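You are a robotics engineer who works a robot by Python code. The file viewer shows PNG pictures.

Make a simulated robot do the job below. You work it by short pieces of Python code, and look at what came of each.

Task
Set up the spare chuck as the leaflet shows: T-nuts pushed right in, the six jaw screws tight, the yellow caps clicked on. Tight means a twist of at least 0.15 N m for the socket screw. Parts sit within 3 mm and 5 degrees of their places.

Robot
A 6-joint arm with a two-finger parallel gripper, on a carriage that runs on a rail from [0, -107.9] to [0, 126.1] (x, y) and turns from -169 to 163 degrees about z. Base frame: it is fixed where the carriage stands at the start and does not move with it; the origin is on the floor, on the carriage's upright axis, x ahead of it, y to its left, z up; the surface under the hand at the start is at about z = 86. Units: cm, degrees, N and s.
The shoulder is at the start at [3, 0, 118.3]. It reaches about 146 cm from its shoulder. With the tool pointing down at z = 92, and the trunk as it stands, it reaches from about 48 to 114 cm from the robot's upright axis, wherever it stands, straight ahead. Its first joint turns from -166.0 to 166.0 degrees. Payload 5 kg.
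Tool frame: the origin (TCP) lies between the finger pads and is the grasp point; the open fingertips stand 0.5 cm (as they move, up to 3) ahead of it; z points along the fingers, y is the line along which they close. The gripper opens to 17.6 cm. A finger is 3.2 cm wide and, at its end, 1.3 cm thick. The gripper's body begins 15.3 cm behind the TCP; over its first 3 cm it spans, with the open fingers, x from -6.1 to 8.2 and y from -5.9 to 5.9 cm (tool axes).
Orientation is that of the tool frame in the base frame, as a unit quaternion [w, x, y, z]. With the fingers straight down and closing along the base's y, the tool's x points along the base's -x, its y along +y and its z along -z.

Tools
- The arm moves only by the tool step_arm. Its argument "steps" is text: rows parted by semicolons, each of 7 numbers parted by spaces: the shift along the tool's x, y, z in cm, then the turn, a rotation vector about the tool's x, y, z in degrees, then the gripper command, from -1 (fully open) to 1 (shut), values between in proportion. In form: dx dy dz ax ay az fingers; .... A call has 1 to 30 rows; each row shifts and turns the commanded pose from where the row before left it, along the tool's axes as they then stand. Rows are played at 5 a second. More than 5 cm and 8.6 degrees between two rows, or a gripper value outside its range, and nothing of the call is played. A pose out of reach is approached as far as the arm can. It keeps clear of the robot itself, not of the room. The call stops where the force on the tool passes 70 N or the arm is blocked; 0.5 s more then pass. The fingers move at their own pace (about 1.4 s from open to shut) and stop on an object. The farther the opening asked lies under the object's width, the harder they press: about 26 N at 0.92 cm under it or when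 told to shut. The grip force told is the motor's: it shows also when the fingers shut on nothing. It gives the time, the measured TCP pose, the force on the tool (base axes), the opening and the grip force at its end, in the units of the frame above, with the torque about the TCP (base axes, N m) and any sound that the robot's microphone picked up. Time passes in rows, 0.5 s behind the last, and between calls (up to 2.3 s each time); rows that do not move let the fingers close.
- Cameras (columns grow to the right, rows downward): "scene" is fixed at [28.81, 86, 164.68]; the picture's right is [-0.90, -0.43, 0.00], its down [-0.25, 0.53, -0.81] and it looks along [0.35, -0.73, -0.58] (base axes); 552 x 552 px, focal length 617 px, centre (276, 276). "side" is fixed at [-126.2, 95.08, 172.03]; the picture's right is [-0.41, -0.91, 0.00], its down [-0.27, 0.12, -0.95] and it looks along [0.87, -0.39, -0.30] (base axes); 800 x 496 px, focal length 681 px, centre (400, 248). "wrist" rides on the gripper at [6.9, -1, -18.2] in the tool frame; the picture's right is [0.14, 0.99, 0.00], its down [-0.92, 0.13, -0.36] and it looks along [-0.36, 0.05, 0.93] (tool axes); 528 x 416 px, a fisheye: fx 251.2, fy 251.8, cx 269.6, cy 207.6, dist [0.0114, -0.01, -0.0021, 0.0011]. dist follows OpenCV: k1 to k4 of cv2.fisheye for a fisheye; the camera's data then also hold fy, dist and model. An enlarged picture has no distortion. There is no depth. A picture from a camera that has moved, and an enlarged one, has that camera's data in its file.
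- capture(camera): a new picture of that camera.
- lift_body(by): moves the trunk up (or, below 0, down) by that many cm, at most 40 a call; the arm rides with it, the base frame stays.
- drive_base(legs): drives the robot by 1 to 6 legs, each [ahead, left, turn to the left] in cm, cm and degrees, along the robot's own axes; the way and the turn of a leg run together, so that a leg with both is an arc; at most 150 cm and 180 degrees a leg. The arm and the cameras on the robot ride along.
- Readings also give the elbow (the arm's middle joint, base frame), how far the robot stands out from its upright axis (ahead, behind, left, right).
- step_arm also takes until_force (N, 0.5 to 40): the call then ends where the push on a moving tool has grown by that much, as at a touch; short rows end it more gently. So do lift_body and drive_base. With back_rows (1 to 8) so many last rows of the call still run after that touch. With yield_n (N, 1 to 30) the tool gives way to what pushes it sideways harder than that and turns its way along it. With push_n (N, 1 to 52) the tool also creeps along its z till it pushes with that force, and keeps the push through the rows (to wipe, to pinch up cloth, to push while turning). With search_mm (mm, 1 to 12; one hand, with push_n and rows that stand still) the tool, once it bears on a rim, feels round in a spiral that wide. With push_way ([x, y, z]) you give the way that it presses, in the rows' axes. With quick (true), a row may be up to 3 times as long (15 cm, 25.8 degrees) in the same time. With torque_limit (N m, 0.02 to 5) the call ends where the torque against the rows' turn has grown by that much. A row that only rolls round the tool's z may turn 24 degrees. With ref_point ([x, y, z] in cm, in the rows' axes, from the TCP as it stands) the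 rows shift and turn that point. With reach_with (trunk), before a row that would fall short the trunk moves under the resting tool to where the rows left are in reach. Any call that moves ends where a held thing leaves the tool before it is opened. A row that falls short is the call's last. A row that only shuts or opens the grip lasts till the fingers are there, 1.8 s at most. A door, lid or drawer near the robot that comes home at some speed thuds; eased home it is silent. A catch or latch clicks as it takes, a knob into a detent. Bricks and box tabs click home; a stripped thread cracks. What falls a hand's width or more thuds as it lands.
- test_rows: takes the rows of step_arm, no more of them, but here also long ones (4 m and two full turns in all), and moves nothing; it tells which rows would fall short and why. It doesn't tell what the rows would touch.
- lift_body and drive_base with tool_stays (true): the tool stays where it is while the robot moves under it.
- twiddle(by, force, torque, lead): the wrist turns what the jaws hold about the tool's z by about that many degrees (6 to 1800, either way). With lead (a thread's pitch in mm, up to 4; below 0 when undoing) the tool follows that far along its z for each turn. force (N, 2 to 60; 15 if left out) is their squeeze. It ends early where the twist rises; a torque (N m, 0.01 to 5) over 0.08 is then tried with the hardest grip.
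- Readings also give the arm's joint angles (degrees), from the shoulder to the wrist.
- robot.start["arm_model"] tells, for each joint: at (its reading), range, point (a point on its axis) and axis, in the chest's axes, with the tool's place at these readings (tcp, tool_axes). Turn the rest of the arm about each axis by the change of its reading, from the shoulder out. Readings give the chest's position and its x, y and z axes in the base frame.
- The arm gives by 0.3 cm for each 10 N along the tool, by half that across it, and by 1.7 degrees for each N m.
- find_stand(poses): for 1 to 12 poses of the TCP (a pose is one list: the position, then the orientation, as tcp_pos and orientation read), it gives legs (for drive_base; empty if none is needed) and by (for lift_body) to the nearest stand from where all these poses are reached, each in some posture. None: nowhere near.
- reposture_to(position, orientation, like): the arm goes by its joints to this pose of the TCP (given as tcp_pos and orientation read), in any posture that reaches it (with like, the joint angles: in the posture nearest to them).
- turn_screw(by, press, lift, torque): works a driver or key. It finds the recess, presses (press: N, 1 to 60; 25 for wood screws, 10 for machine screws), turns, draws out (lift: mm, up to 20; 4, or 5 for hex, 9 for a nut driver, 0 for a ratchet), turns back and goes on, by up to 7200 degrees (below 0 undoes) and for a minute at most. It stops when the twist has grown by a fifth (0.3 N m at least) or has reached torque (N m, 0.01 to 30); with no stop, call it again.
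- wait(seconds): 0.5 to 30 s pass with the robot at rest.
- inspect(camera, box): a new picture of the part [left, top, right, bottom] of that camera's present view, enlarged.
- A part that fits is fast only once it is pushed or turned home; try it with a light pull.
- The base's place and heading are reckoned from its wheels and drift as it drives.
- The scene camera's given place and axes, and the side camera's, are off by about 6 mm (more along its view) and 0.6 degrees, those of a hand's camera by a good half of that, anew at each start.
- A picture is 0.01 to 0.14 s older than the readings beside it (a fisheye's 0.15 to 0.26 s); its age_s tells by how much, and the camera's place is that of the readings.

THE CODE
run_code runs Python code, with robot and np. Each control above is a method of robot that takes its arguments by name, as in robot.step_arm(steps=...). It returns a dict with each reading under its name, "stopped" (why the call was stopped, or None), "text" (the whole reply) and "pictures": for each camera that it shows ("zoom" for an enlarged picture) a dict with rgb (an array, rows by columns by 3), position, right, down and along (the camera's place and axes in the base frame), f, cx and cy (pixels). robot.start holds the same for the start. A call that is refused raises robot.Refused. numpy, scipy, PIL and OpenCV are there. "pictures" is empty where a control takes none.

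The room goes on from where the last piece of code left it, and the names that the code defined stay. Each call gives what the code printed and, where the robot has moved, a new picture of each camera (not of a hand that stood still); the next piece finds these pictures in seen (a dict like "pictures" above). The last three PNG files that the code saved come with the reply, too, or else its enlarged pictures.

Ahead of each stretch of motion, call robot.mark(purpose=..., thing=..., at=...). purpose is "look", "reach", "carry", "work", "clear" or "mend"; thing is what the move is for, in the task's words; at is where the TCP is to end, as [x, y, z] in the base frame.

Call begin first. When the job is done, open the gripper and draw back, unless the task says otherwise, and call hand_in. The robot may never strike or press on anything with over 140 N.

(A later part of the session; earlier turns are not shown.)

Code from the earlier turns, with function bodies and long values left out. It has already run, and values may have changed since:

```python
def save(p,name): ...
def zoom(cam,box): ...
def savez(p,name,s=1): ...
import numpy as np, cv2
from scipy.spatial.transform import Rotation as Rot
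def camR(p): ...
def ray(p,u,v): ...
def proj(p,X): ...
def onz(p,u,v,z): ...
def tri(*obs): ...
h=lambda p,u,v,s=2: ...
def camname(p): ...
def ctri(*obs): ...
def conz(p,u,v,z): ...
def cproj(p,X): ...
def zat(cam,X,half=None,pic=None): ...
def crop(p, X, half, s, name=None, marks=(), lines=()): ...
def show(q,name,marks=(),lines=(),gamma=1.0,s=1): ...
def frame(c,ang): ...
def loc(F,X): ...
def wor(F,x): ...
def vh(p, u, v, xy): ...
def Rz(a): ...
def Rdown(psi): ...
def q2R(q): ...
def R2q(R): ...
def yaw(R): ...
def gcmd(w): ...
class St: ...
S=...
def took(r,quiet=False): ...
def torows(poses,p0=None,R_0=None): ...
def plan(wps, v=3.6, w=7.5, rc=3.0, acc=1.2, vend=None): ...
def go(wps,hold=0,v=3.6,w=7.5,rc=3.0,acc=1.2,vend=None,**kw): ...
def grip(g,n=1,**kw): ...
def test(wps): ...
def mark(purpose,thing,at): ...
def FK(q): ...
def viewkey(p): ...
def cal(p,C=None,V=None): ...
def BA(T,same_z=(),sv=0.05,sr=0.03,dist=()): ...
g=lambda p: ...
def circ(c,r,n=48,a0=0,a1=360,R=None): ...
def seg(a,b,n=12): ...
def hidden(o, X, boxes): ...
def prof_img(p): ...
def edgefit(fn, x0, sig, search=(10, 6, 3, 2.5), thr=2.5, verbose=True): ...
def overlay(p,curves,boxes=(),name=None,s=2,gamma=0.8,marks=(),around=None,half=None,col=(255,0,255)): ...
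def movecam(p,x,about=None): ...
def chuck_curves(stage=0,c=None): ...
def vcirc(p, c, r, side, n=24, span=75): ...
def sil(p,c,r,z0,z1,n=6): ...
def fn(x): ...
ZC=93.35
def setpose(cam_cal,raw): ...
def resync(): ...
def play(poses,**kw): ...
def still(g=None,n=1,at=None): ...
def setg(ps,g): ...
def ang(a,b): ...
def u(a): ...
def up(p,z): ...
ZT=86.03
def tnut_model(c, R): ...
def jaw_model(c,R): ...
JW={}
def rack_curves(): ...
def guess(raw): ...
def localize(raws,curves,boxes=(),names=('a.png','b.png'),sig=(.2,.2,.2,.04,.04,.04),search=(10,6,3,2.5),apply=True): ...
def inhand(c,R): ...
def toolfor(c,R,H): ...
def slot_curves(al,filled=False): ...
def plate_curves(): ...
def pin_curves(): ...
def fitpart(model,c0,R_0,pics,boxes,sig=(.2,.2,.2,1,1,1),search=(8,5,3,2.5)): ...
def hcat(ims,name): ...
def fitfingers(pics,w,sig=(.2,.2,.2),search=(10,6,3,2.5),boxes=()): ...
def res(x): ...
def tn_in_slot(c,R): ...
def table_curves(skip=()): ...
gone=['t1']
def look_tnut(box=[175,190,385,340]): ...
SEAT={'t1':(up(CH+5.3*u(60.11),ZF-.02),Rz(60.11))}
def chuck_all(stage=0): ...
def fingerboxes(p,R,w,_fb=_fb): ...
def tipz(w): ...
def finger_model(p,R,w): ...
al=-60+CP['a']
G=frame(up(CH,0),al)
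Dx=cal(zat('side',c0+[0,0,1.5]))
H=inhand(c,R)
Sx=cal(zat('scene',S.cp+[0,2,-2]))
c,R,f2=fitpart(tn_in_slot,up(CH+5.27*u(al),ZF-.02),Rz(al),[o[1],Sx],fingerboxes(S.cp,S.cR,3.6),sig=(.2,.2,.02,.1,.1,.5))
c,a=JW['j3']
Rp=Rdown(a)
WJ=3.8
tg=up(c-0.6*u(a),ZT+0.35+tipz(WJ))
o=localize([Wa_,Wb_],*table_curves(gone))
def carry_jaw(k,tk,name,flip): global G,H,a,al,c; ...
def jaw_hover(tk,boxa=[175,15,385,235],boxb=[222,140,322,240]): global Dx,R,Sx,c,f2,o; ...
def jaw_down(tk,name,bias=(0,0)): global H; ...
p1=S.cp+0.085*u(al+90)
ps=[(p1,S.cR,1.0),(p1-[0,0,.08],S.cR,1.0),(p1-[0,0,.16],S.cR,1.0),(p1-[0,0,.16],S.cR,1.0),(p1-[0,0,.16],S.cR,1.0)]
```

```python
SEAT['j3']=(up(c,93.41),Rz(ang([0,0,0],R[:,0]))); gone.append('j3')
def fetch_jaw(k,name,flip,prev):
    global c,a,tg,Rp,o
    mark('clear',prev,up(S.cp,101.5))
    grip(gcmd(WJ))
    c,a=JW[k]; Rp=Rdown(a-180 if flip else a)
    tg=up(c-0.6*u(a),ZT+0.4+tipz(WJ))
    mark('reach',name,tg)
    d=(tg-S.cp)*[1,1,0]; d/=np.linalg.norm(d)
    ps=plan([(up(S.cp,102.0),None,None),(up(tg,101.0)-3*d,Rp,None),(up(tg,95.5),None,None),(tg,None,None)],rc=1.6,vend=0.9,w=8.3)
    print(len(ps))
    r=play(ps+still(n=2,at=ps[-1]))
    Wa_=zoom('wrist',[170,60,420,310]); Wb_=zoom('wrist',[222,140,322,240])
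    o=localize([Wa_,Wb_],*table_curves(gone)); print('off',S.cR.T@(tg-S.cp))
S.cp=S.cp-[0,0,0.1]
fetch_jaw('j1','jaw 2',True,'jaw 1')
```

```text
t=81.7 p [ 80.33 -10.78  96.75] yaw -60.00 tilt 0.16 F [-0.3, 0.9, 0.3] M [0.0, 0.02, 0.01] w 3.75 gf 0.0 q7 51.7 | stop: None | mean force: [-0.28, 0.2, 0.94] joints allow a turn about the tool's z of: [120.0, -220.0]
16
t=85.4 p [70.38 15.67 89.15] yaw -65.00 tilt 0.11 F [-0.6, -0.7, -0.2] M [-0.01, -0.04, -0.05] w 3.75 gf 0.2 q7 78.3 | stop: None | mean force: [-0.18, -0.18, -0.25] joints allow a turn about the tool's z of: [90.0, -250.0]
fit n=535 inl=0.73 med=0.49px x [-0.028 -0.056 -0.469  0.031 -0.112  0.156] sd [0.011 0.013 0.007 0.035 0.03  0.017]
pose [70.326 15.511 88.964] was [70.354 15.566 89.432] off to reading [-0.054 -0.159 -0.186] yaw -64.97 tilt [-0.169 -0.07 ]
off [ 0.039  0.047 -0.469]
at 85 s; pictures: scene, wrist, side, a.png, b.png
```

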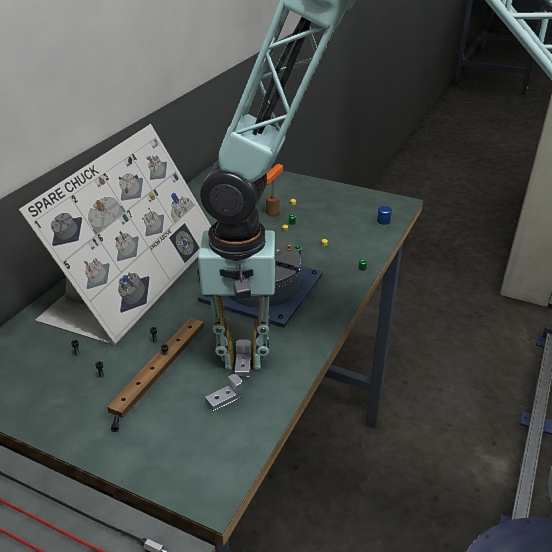

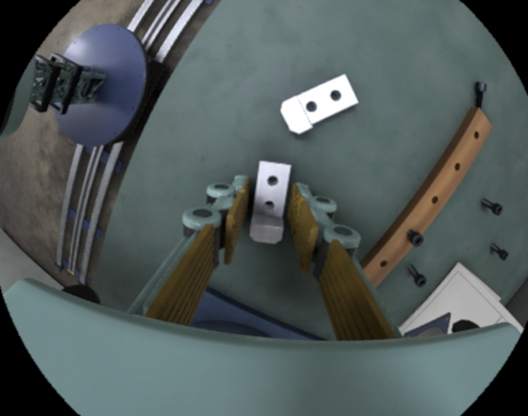

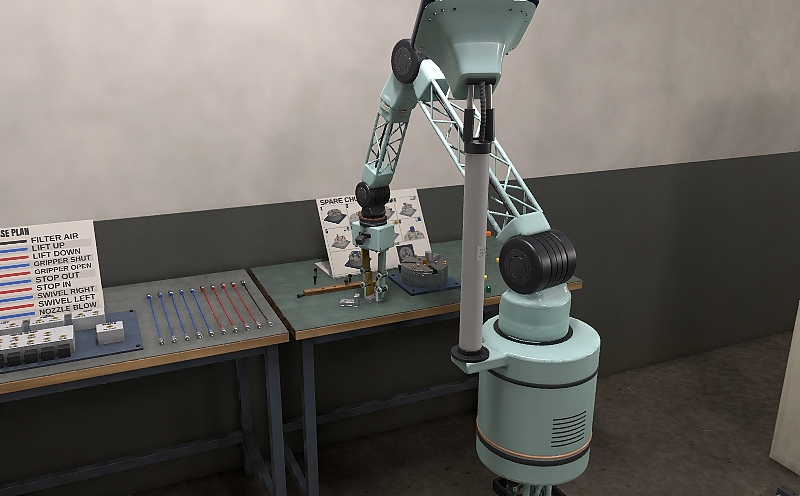

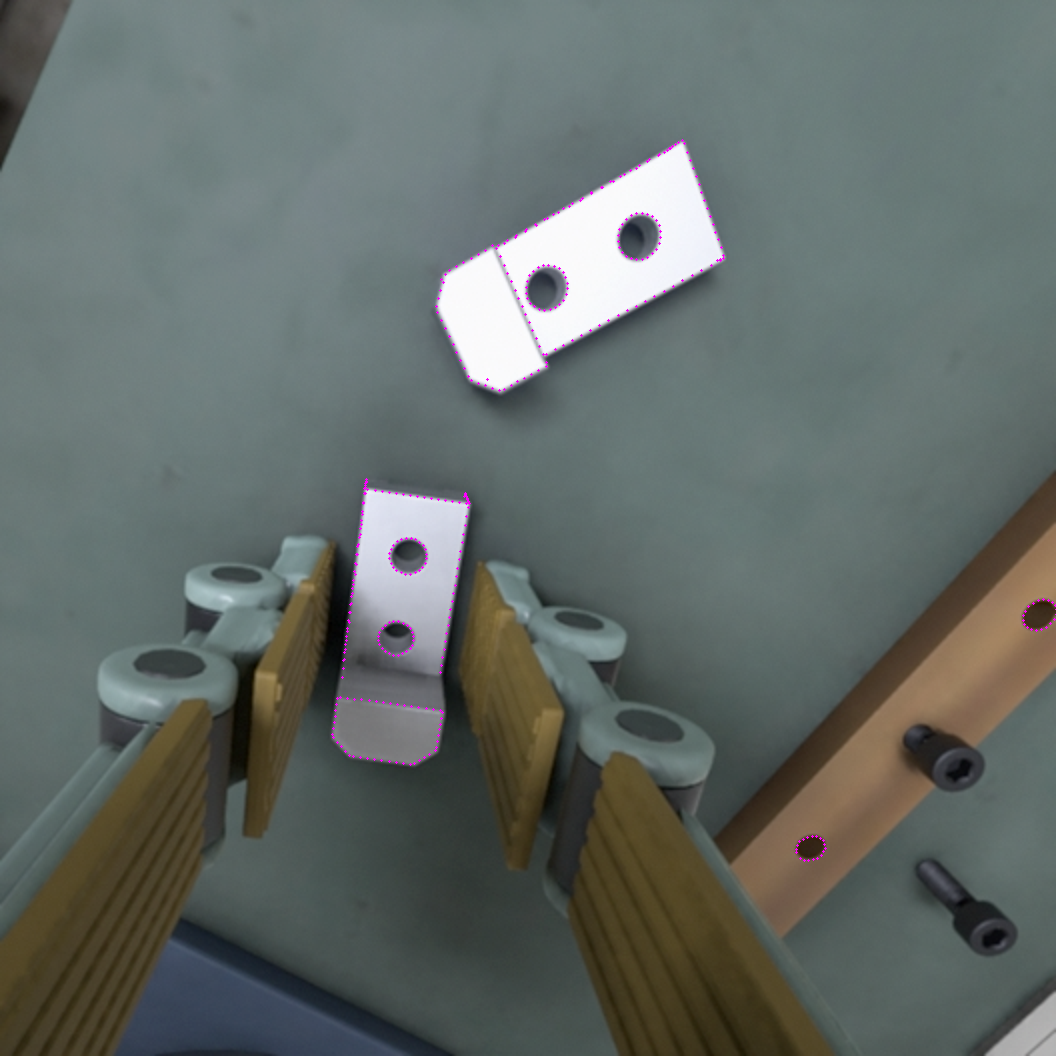

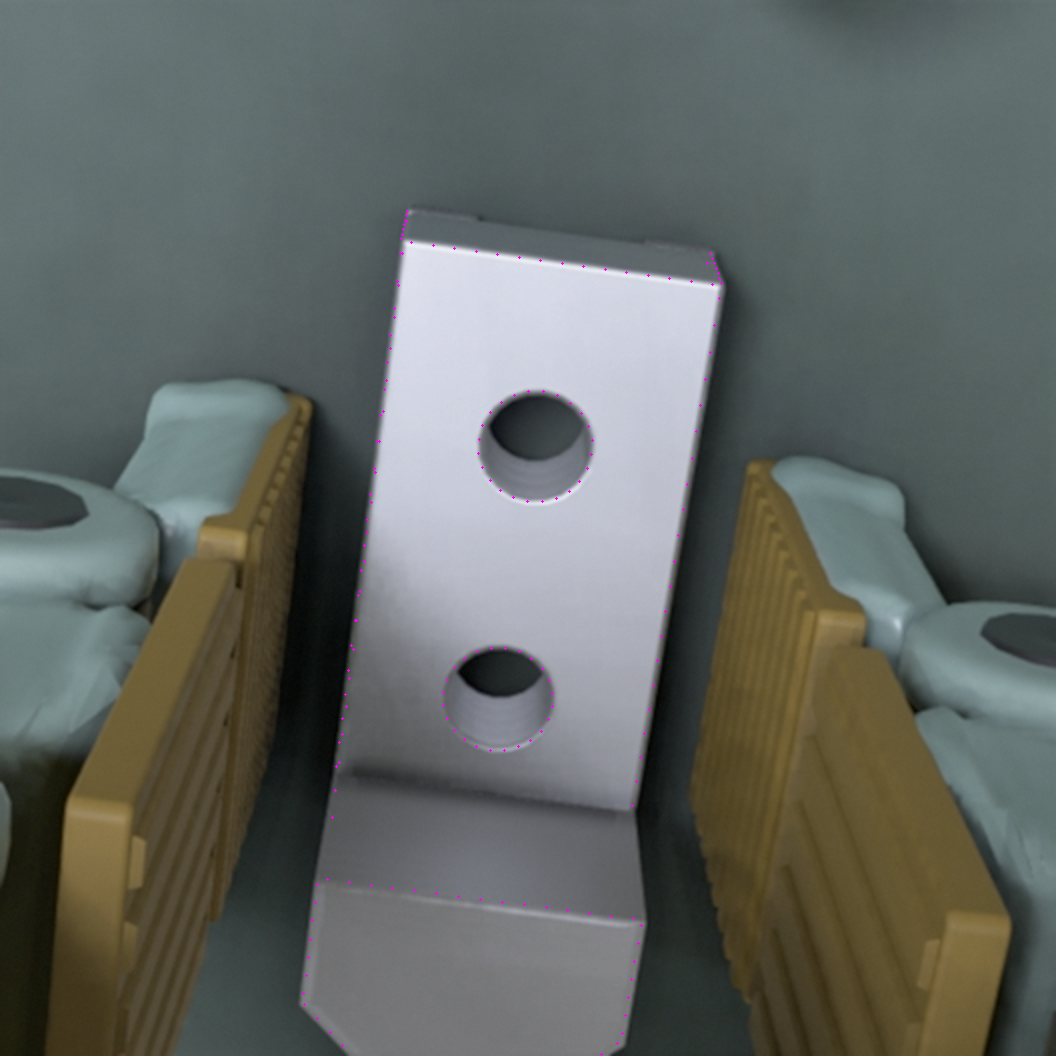

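```python
OFF=np.array([-0.04,-0.10,-0.10])
def sync(tol=0.1):
    m=S.p+OFF; d=m-S.cp; S.cp=S.cp+np.where(np.abs(d)>tol,d-np.sign(d)*tol*0.5,0); S.off=OFF.copy()
    Rr=S.R; e=np.degrees(Rot.from_matrix(Rr@S.cR.T).magnitude())
    if e>0.3: S.cR=Rr
p1=S.cp+[0,0,0.4]
play([(p1,Rp,gcmd(3.3)),(p1,Rp,gcmd(3.3))])
carry_jaw('j1','t2','jaw 2',True); jaw_hover('t2',boxa=[165,130,375,340])
```

```text
t=86.3 p [70.41 15.69 89.44] yaw -65.00 tilt 0.11 F [-0.5, 0.1, 0.6] M [0.0, 0.02, -0.01] w 3.29 gf 0.2 q7 78.3 | stop: None | joints allow a turn about the tool's z of: [90.0, -250.0]
t=86.8 p [70.43 15.69 89.43] yaw -65.00 tilt 0.11 F [-0.4, 0.0, -0.2] M [0.0, -0.04, 0.02] w 2.6 gf 25.5 q7 78.3 | stop: None | mean force: [0.07, 0.12, -0.15] joints allow a turn about the tool's z of: [90.0, -250.0]
[0.639 0.    3.334]
[73.367 -6.977 97.334] 0.11000000000001159
t=90.9 p [73.55 -6.92 97.72] yaw 0.11 tilt 0.16 F [0.2, -0.1, -1.4] M [0.01, 0.01, -0.02] w 2.6 gf 25.4 q7 -5.5 | stop: None | mean force: [-0.09, 0.12, -0.79] joints allow a turn about the tool's z of: [170.0, -160.0]
fit n=190 inl=0.73 med=0.27px x [0.134 0.016 0.249 0.056 0.04  0.023] sd [0.021 0.027 0.019 0.059 0.054 0.052]
pose [73.501 -6.961 97.583] was [73.367 -6.977 97.334] off to reading [-0.049 -0.041 -0.137] yaw 0.08 tilt [ 0.125 -0.125]
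expected [-0.142 -0.009 94.248]
fit n=350 inl=0.64 med=0.52px x [ 0.013  0.007 -0.031 -0.219 -0.661 -0.484] sd [0.004 0.002 0.004 0.079 0.118 0.047]
part at [72.882 -6.963 94.217] axis 179.60 lean [-0.783  0.347]
jaw in T-nut frame [-0.154 -0.015 94.217] yaw 359.4869317149094 lean [ 0.783 -0.348]
at 91 s; pictures: scene, wrist, side, a.png, b.png, c.png
```

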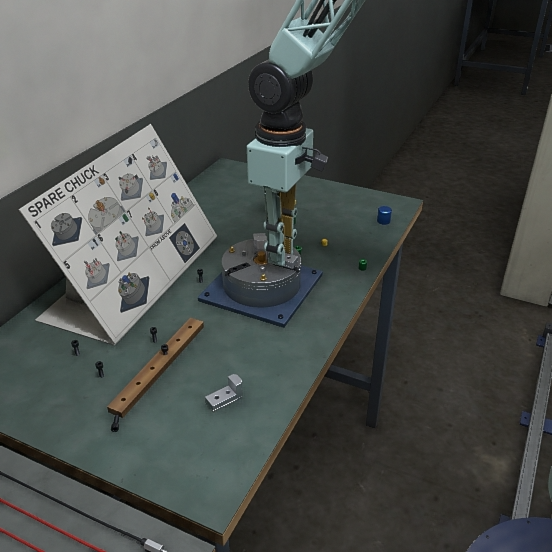

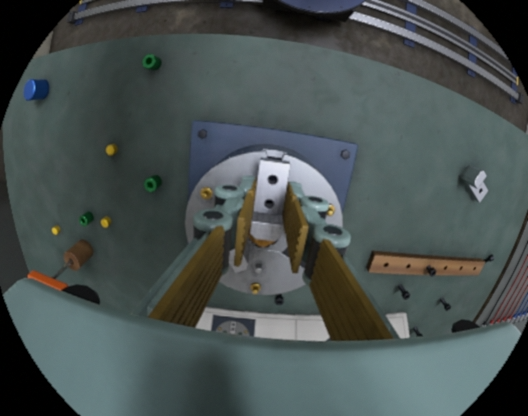

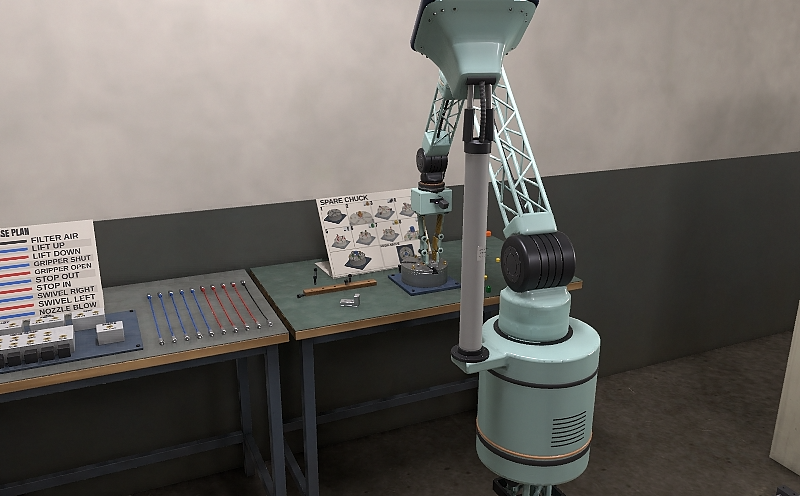

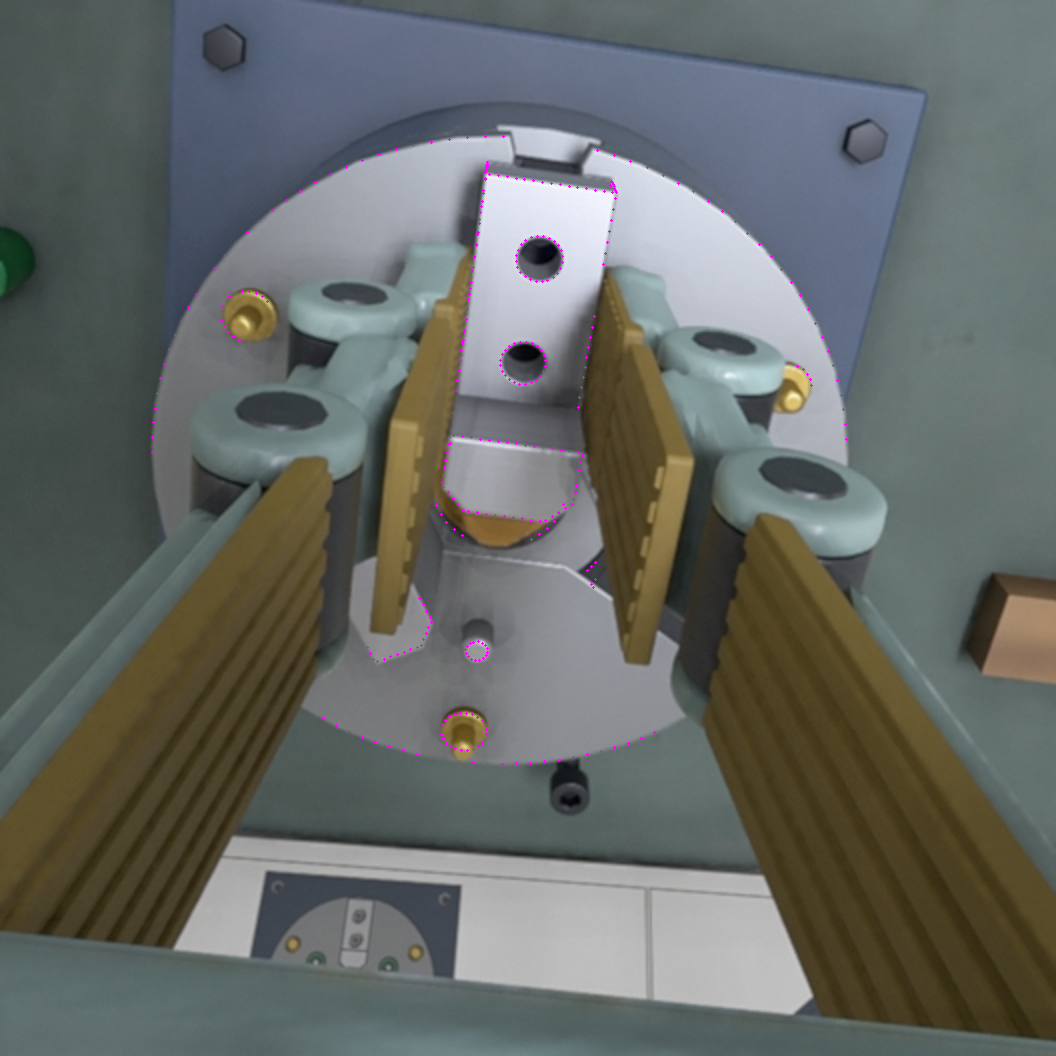

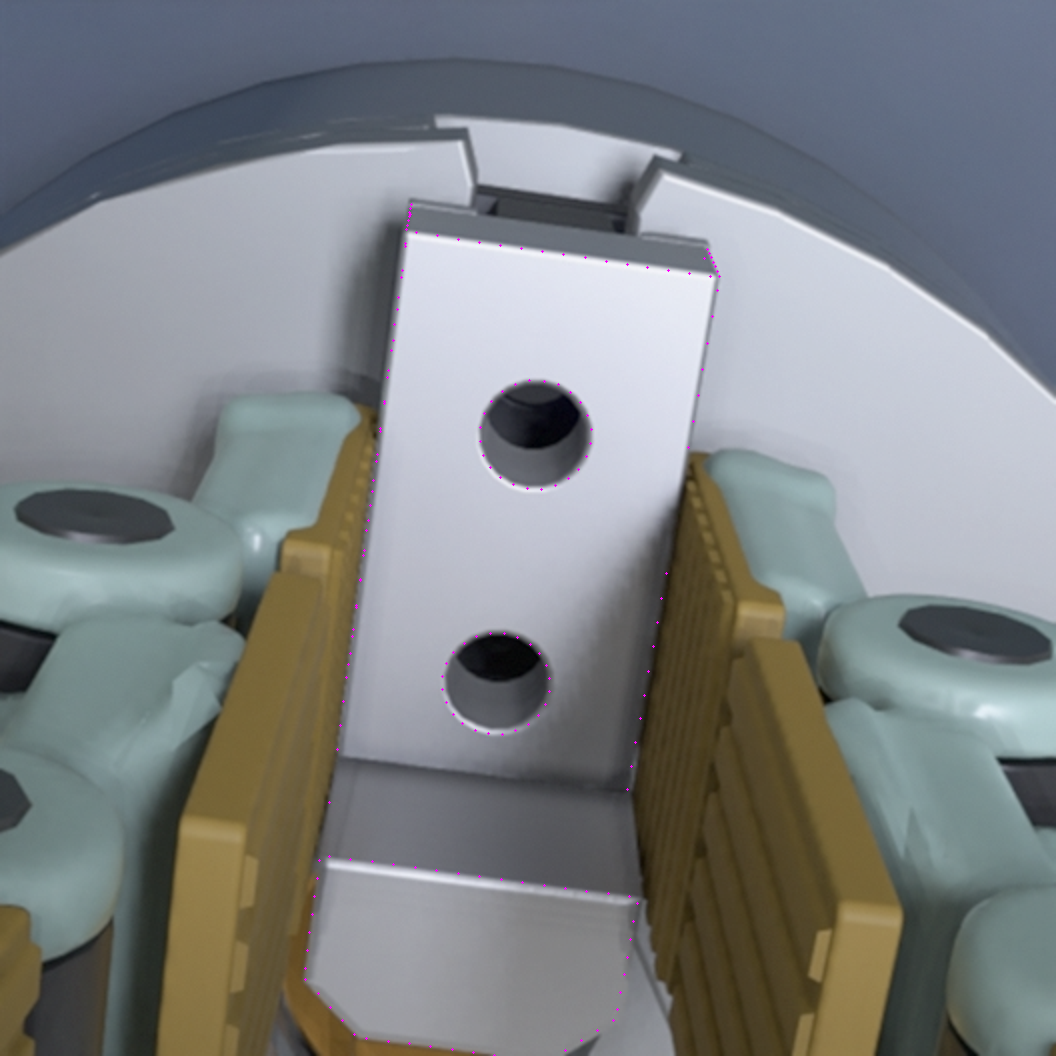

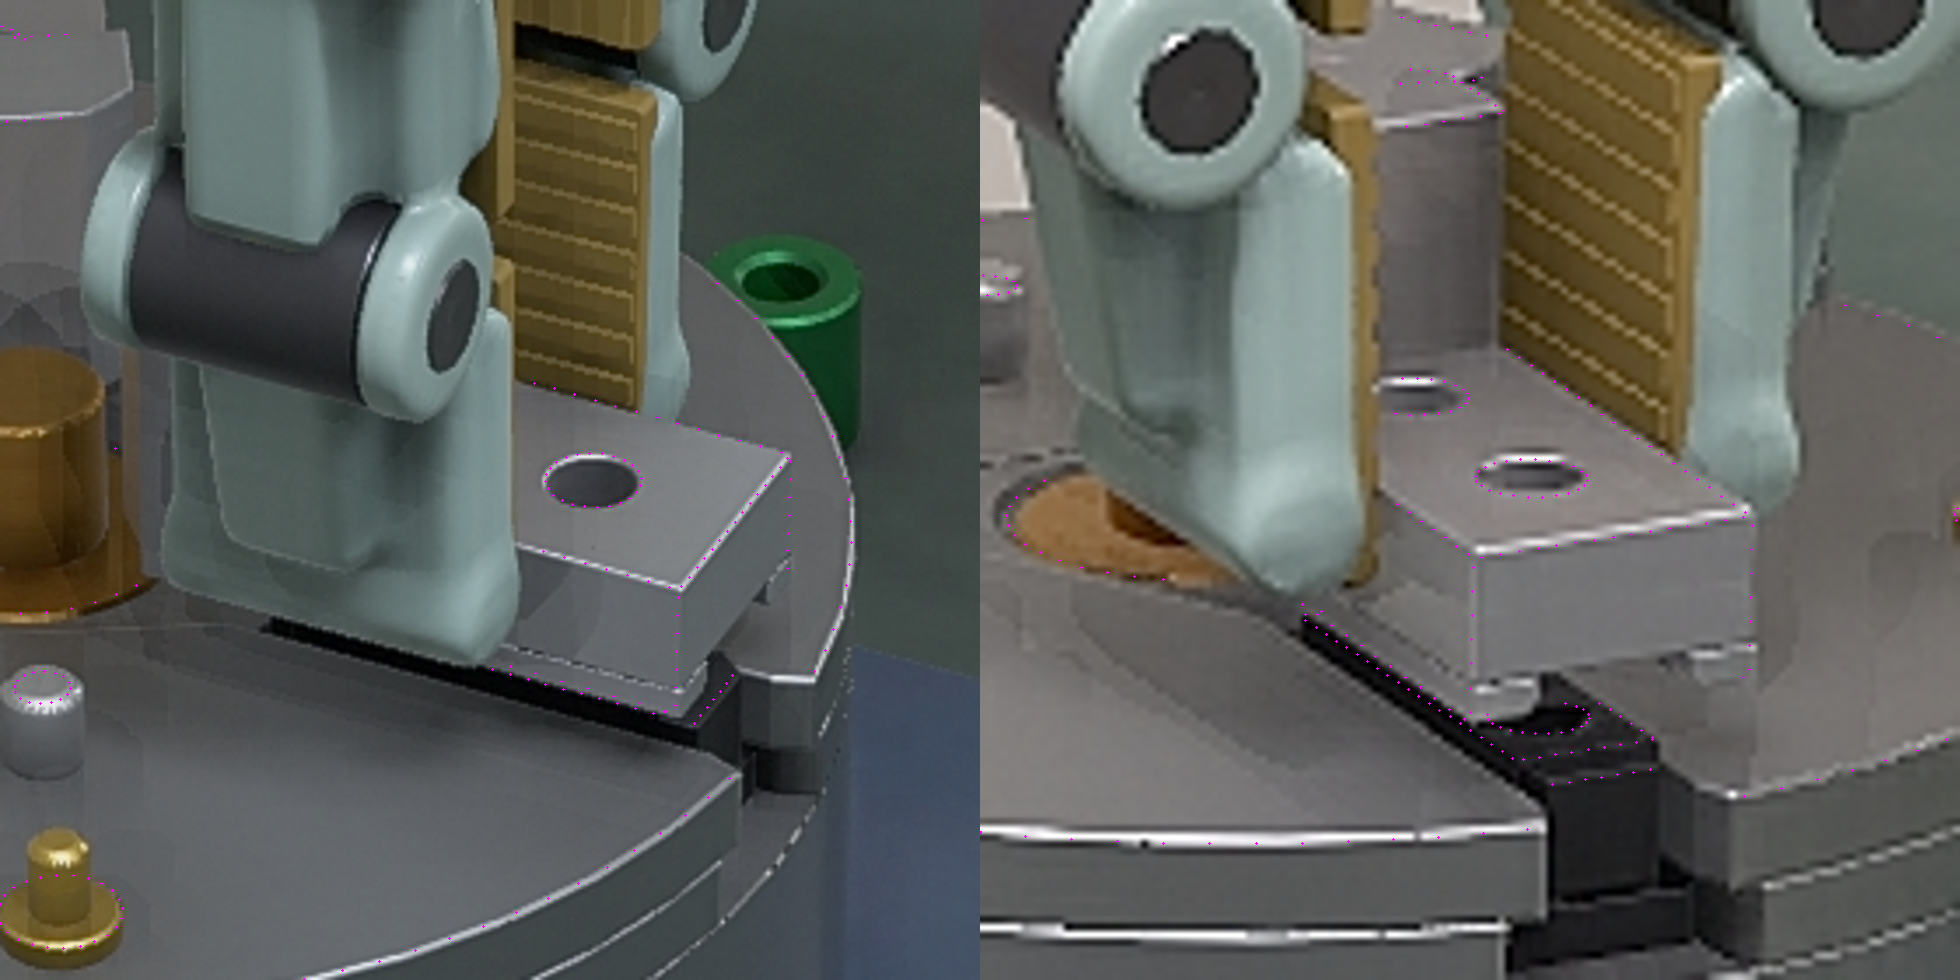

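```python
def jaw_down(tk,name,bias=(0,0)):
    global H
    cs,Rs=SEAT[tk]
    Ry=Rz(ang([0,0,0],R[:,0])); Rc=Rot.from_rotvec(0.6*Rot.from_matrix(R@Ry.T).as_rotvec()).as_matrix()@Ry
    H=inhand(c,Rc); b=Rs@np.array([*bias,0])
    t0,Rt=toolfor(up(cs,c[2]-0.1)+b,Rs,H); t1_,_=toolfor(up(cs,ZC-0.25)+b,Rs,H)
    mark('carry',name,t1_+[0,0,.3])
    n=int(np.ceil((t0[2]-t1_[2])/0.13))
    ps=[(t0,Rt,1.0)]+[(t0+(t1_-t0)*(i+1)/n,Rt,1.0) for i in range(n)]
    return play(ps,until_force=4)
jaw_down('t2','jaw 2',bias=(0.02,0)); jaw_hover('t2',boxa=[165,130,375,340])
```

```text
t=92.8 p [73.44 -6.76 97.21] yaw 0.57 tilt 0.51 F [-0.7, 0.3, -0.3] M [0.02, 0.02, 0.0] w 2.6 gf 25.2 q7 -6.8 | stop: stopped in row 7: the force on the tool changed by as much as was asked; the commanded pose now lies on the row's line, as far along as the tool got | joints allow a turn about the tool's z of: [180.0, -160.0] stopped in row 7: the force on the tool changed by as much as was asked; the commanded pose now lies on the row's line, as far along as the tool got
  now at [73.354 -6.983 97.073]
fit n=191 inl=0.73 med=0.28px x [ 0.064  0.153 -0.018  0.064  0.055  0.028] sd [0.02  0.027 0.018 0.058 0.054 0.051]
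pose [73.418 -6.83  97.055] was [73.354 -6.983 97.073] off to reading [-0.022 -0.07  -0.155] yaw 0.60 tilt [-0.116  0.317]
expected [-0.058 -0.167 93.692]
fit n=348 inl=0.65 med=0.54px x [-0.006  0.002 -0.025 -0.135 -0.243  0.004] sd [0.004 0.002 0.004 0.073 0.126 0.046]
part at [72.779 -6.809 93.667] axis -179.88 lean [-0.473 -0.102]
jaw in T-nut frame [-0.052 -0.169 93.667] yaw 0.01270062054589971 lean [0.473 0.101]
at 93 s; pictures: scene, wrist, side, a.png, b.png, c.png
```

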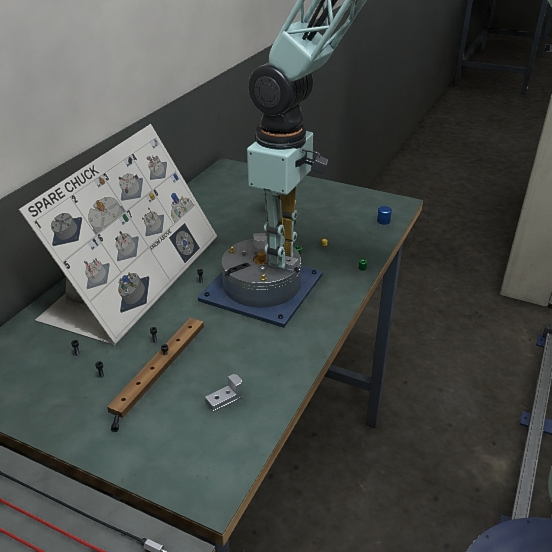

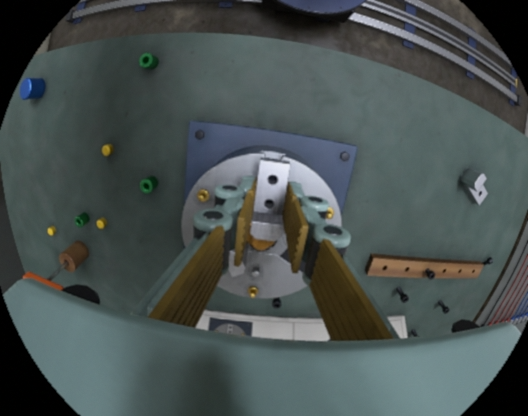

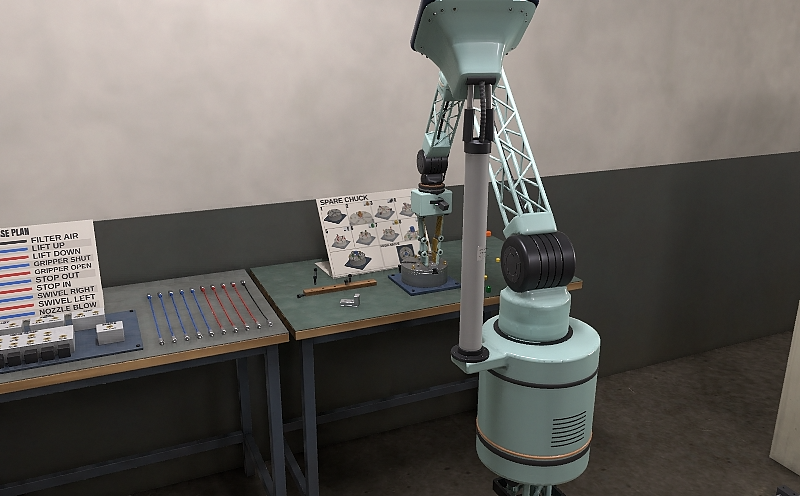

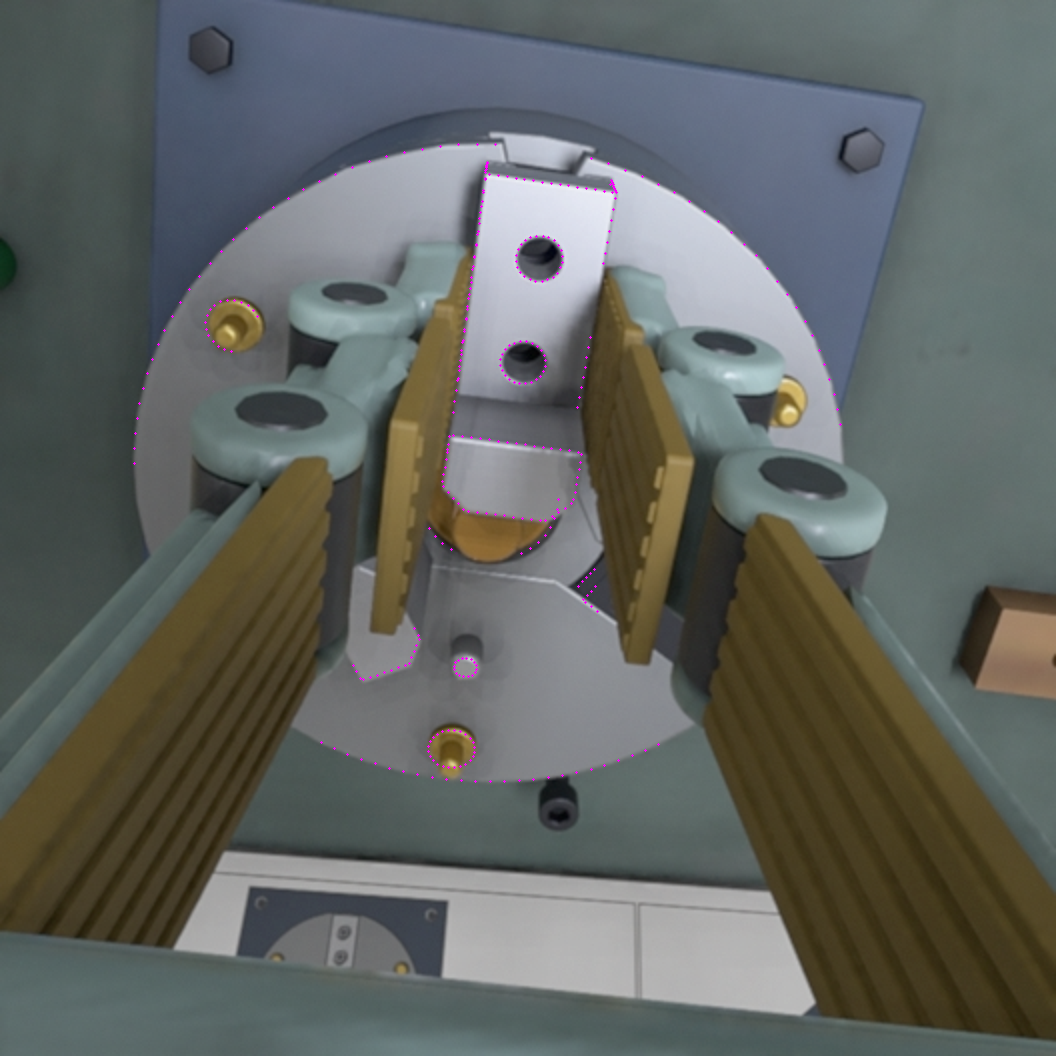

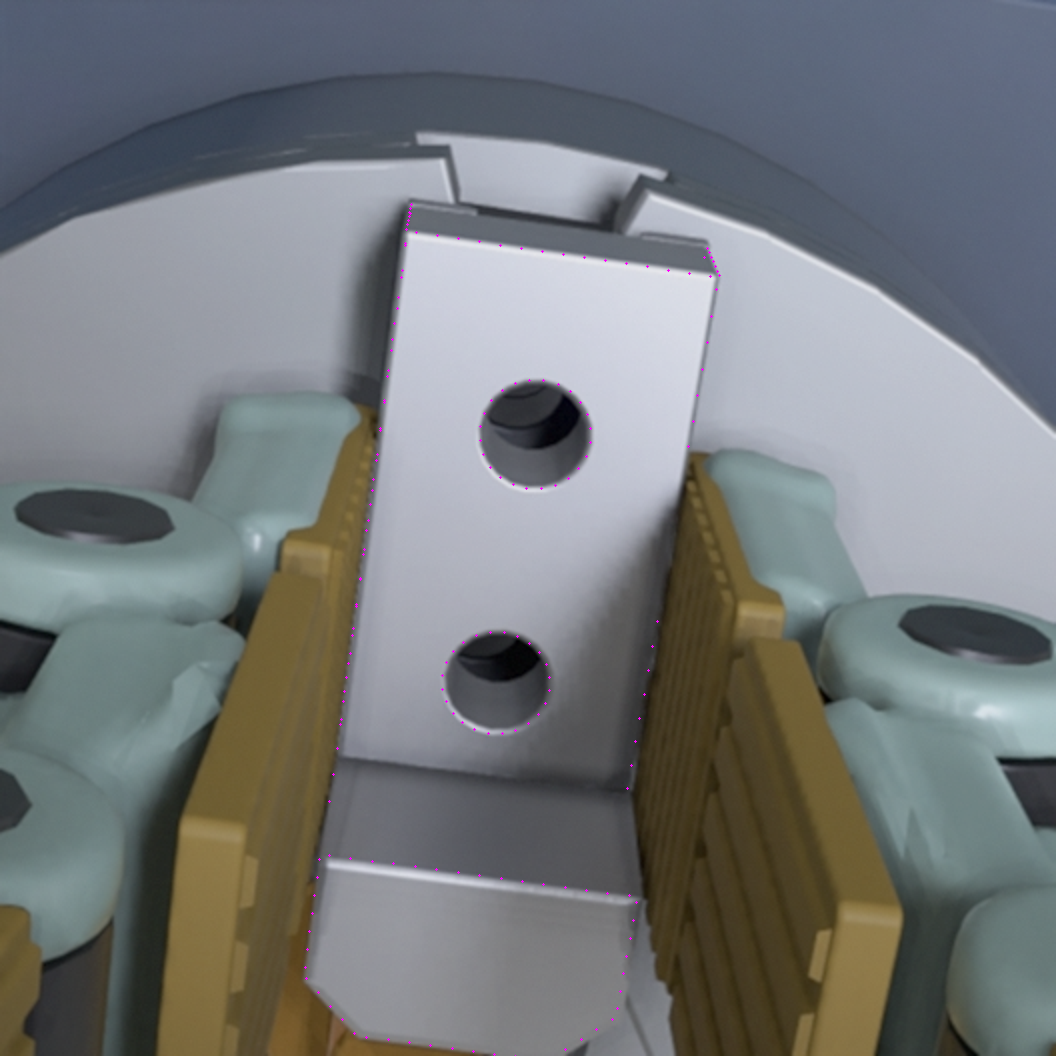

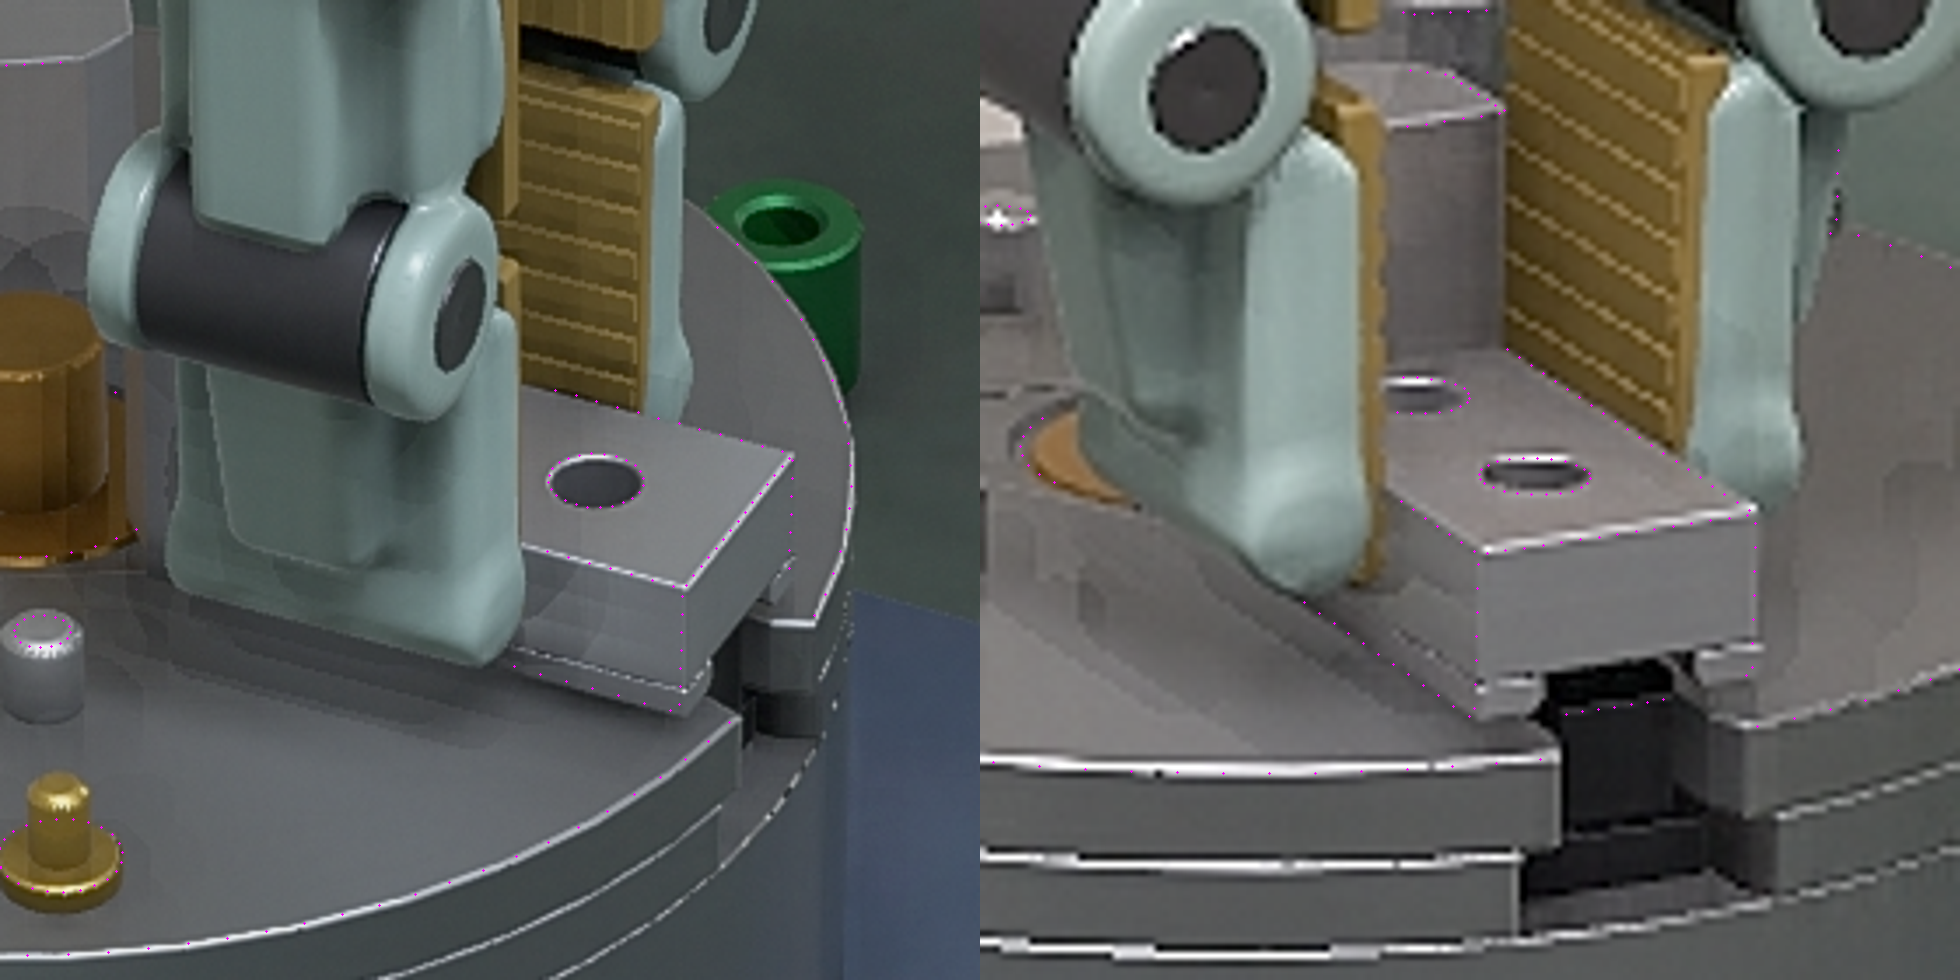

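```python
p1=S.cp+[-0.05,-0.135,0.03]
mark('carry','jaw 2',p1-[0,0,.28])
ps=[(p1,S.cR,1.0),(p1,S.cR,1.0)]+[(p1-[0,0,.1*i],S.cR,1.0) for i in range(1,7)]
r=play(ps,until_force=4); jaw_hover('t2',boxa=[165,130,375,340])
```

```text
t=94.7 p [73.45 -6.89 96.98] yaw 0.57 tilt 0.51 F [-0.6, 0.5, 0.1] M [0.03, 0.01, 0.0] w 2.6 gf 25.6 q7 -6.9 | stop: stopped in row 7: the force on the tool changed by as much as was asked; the commanded pose now lies on the row's line, as far along as the tool got | joints allow a turn about the tool's z of: [180.0, -160.0] stopped in row 7: the force on the tool changed by as much as was asked; the commanded pose now lies on the row's line, as far along as the tool got
  now at [73.368 -6.965 96.825]
fit n=193 inl=0.73 med=0.30px x [ 0.05  -0.087  0.015  0.032  0.037  0.036] sd [0.02  0.027 0.018 0.059 0.054 0.049]
pose [73.418 -7.051 96.84 ] was [73.368 -6.965 96.825] off to reading [-0.032 -0.161 -0.14 ] yaw 0.59 tilt [-0.155  0.325]
expected [-0.055  0.054 93.477]
fit n=350 inl=0.60 med=0.55px x [ 0.001 -0.008 -0.037 -0.187 -0.248  0.037] sd [0.004 0.003 0.004 0.085 0.129 0.051]
part at [72.784 -7.04  93.44 ] axis -179.86 lean [-0.439 -0.058]
jaw in T-nut frame [-0.055  0.062 93.44 ] yaw 0.03302344784410138 lean [0.439 0.057]
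at 95 s; pictures: scene, wrist, side, a.png, b.png, c.png
```

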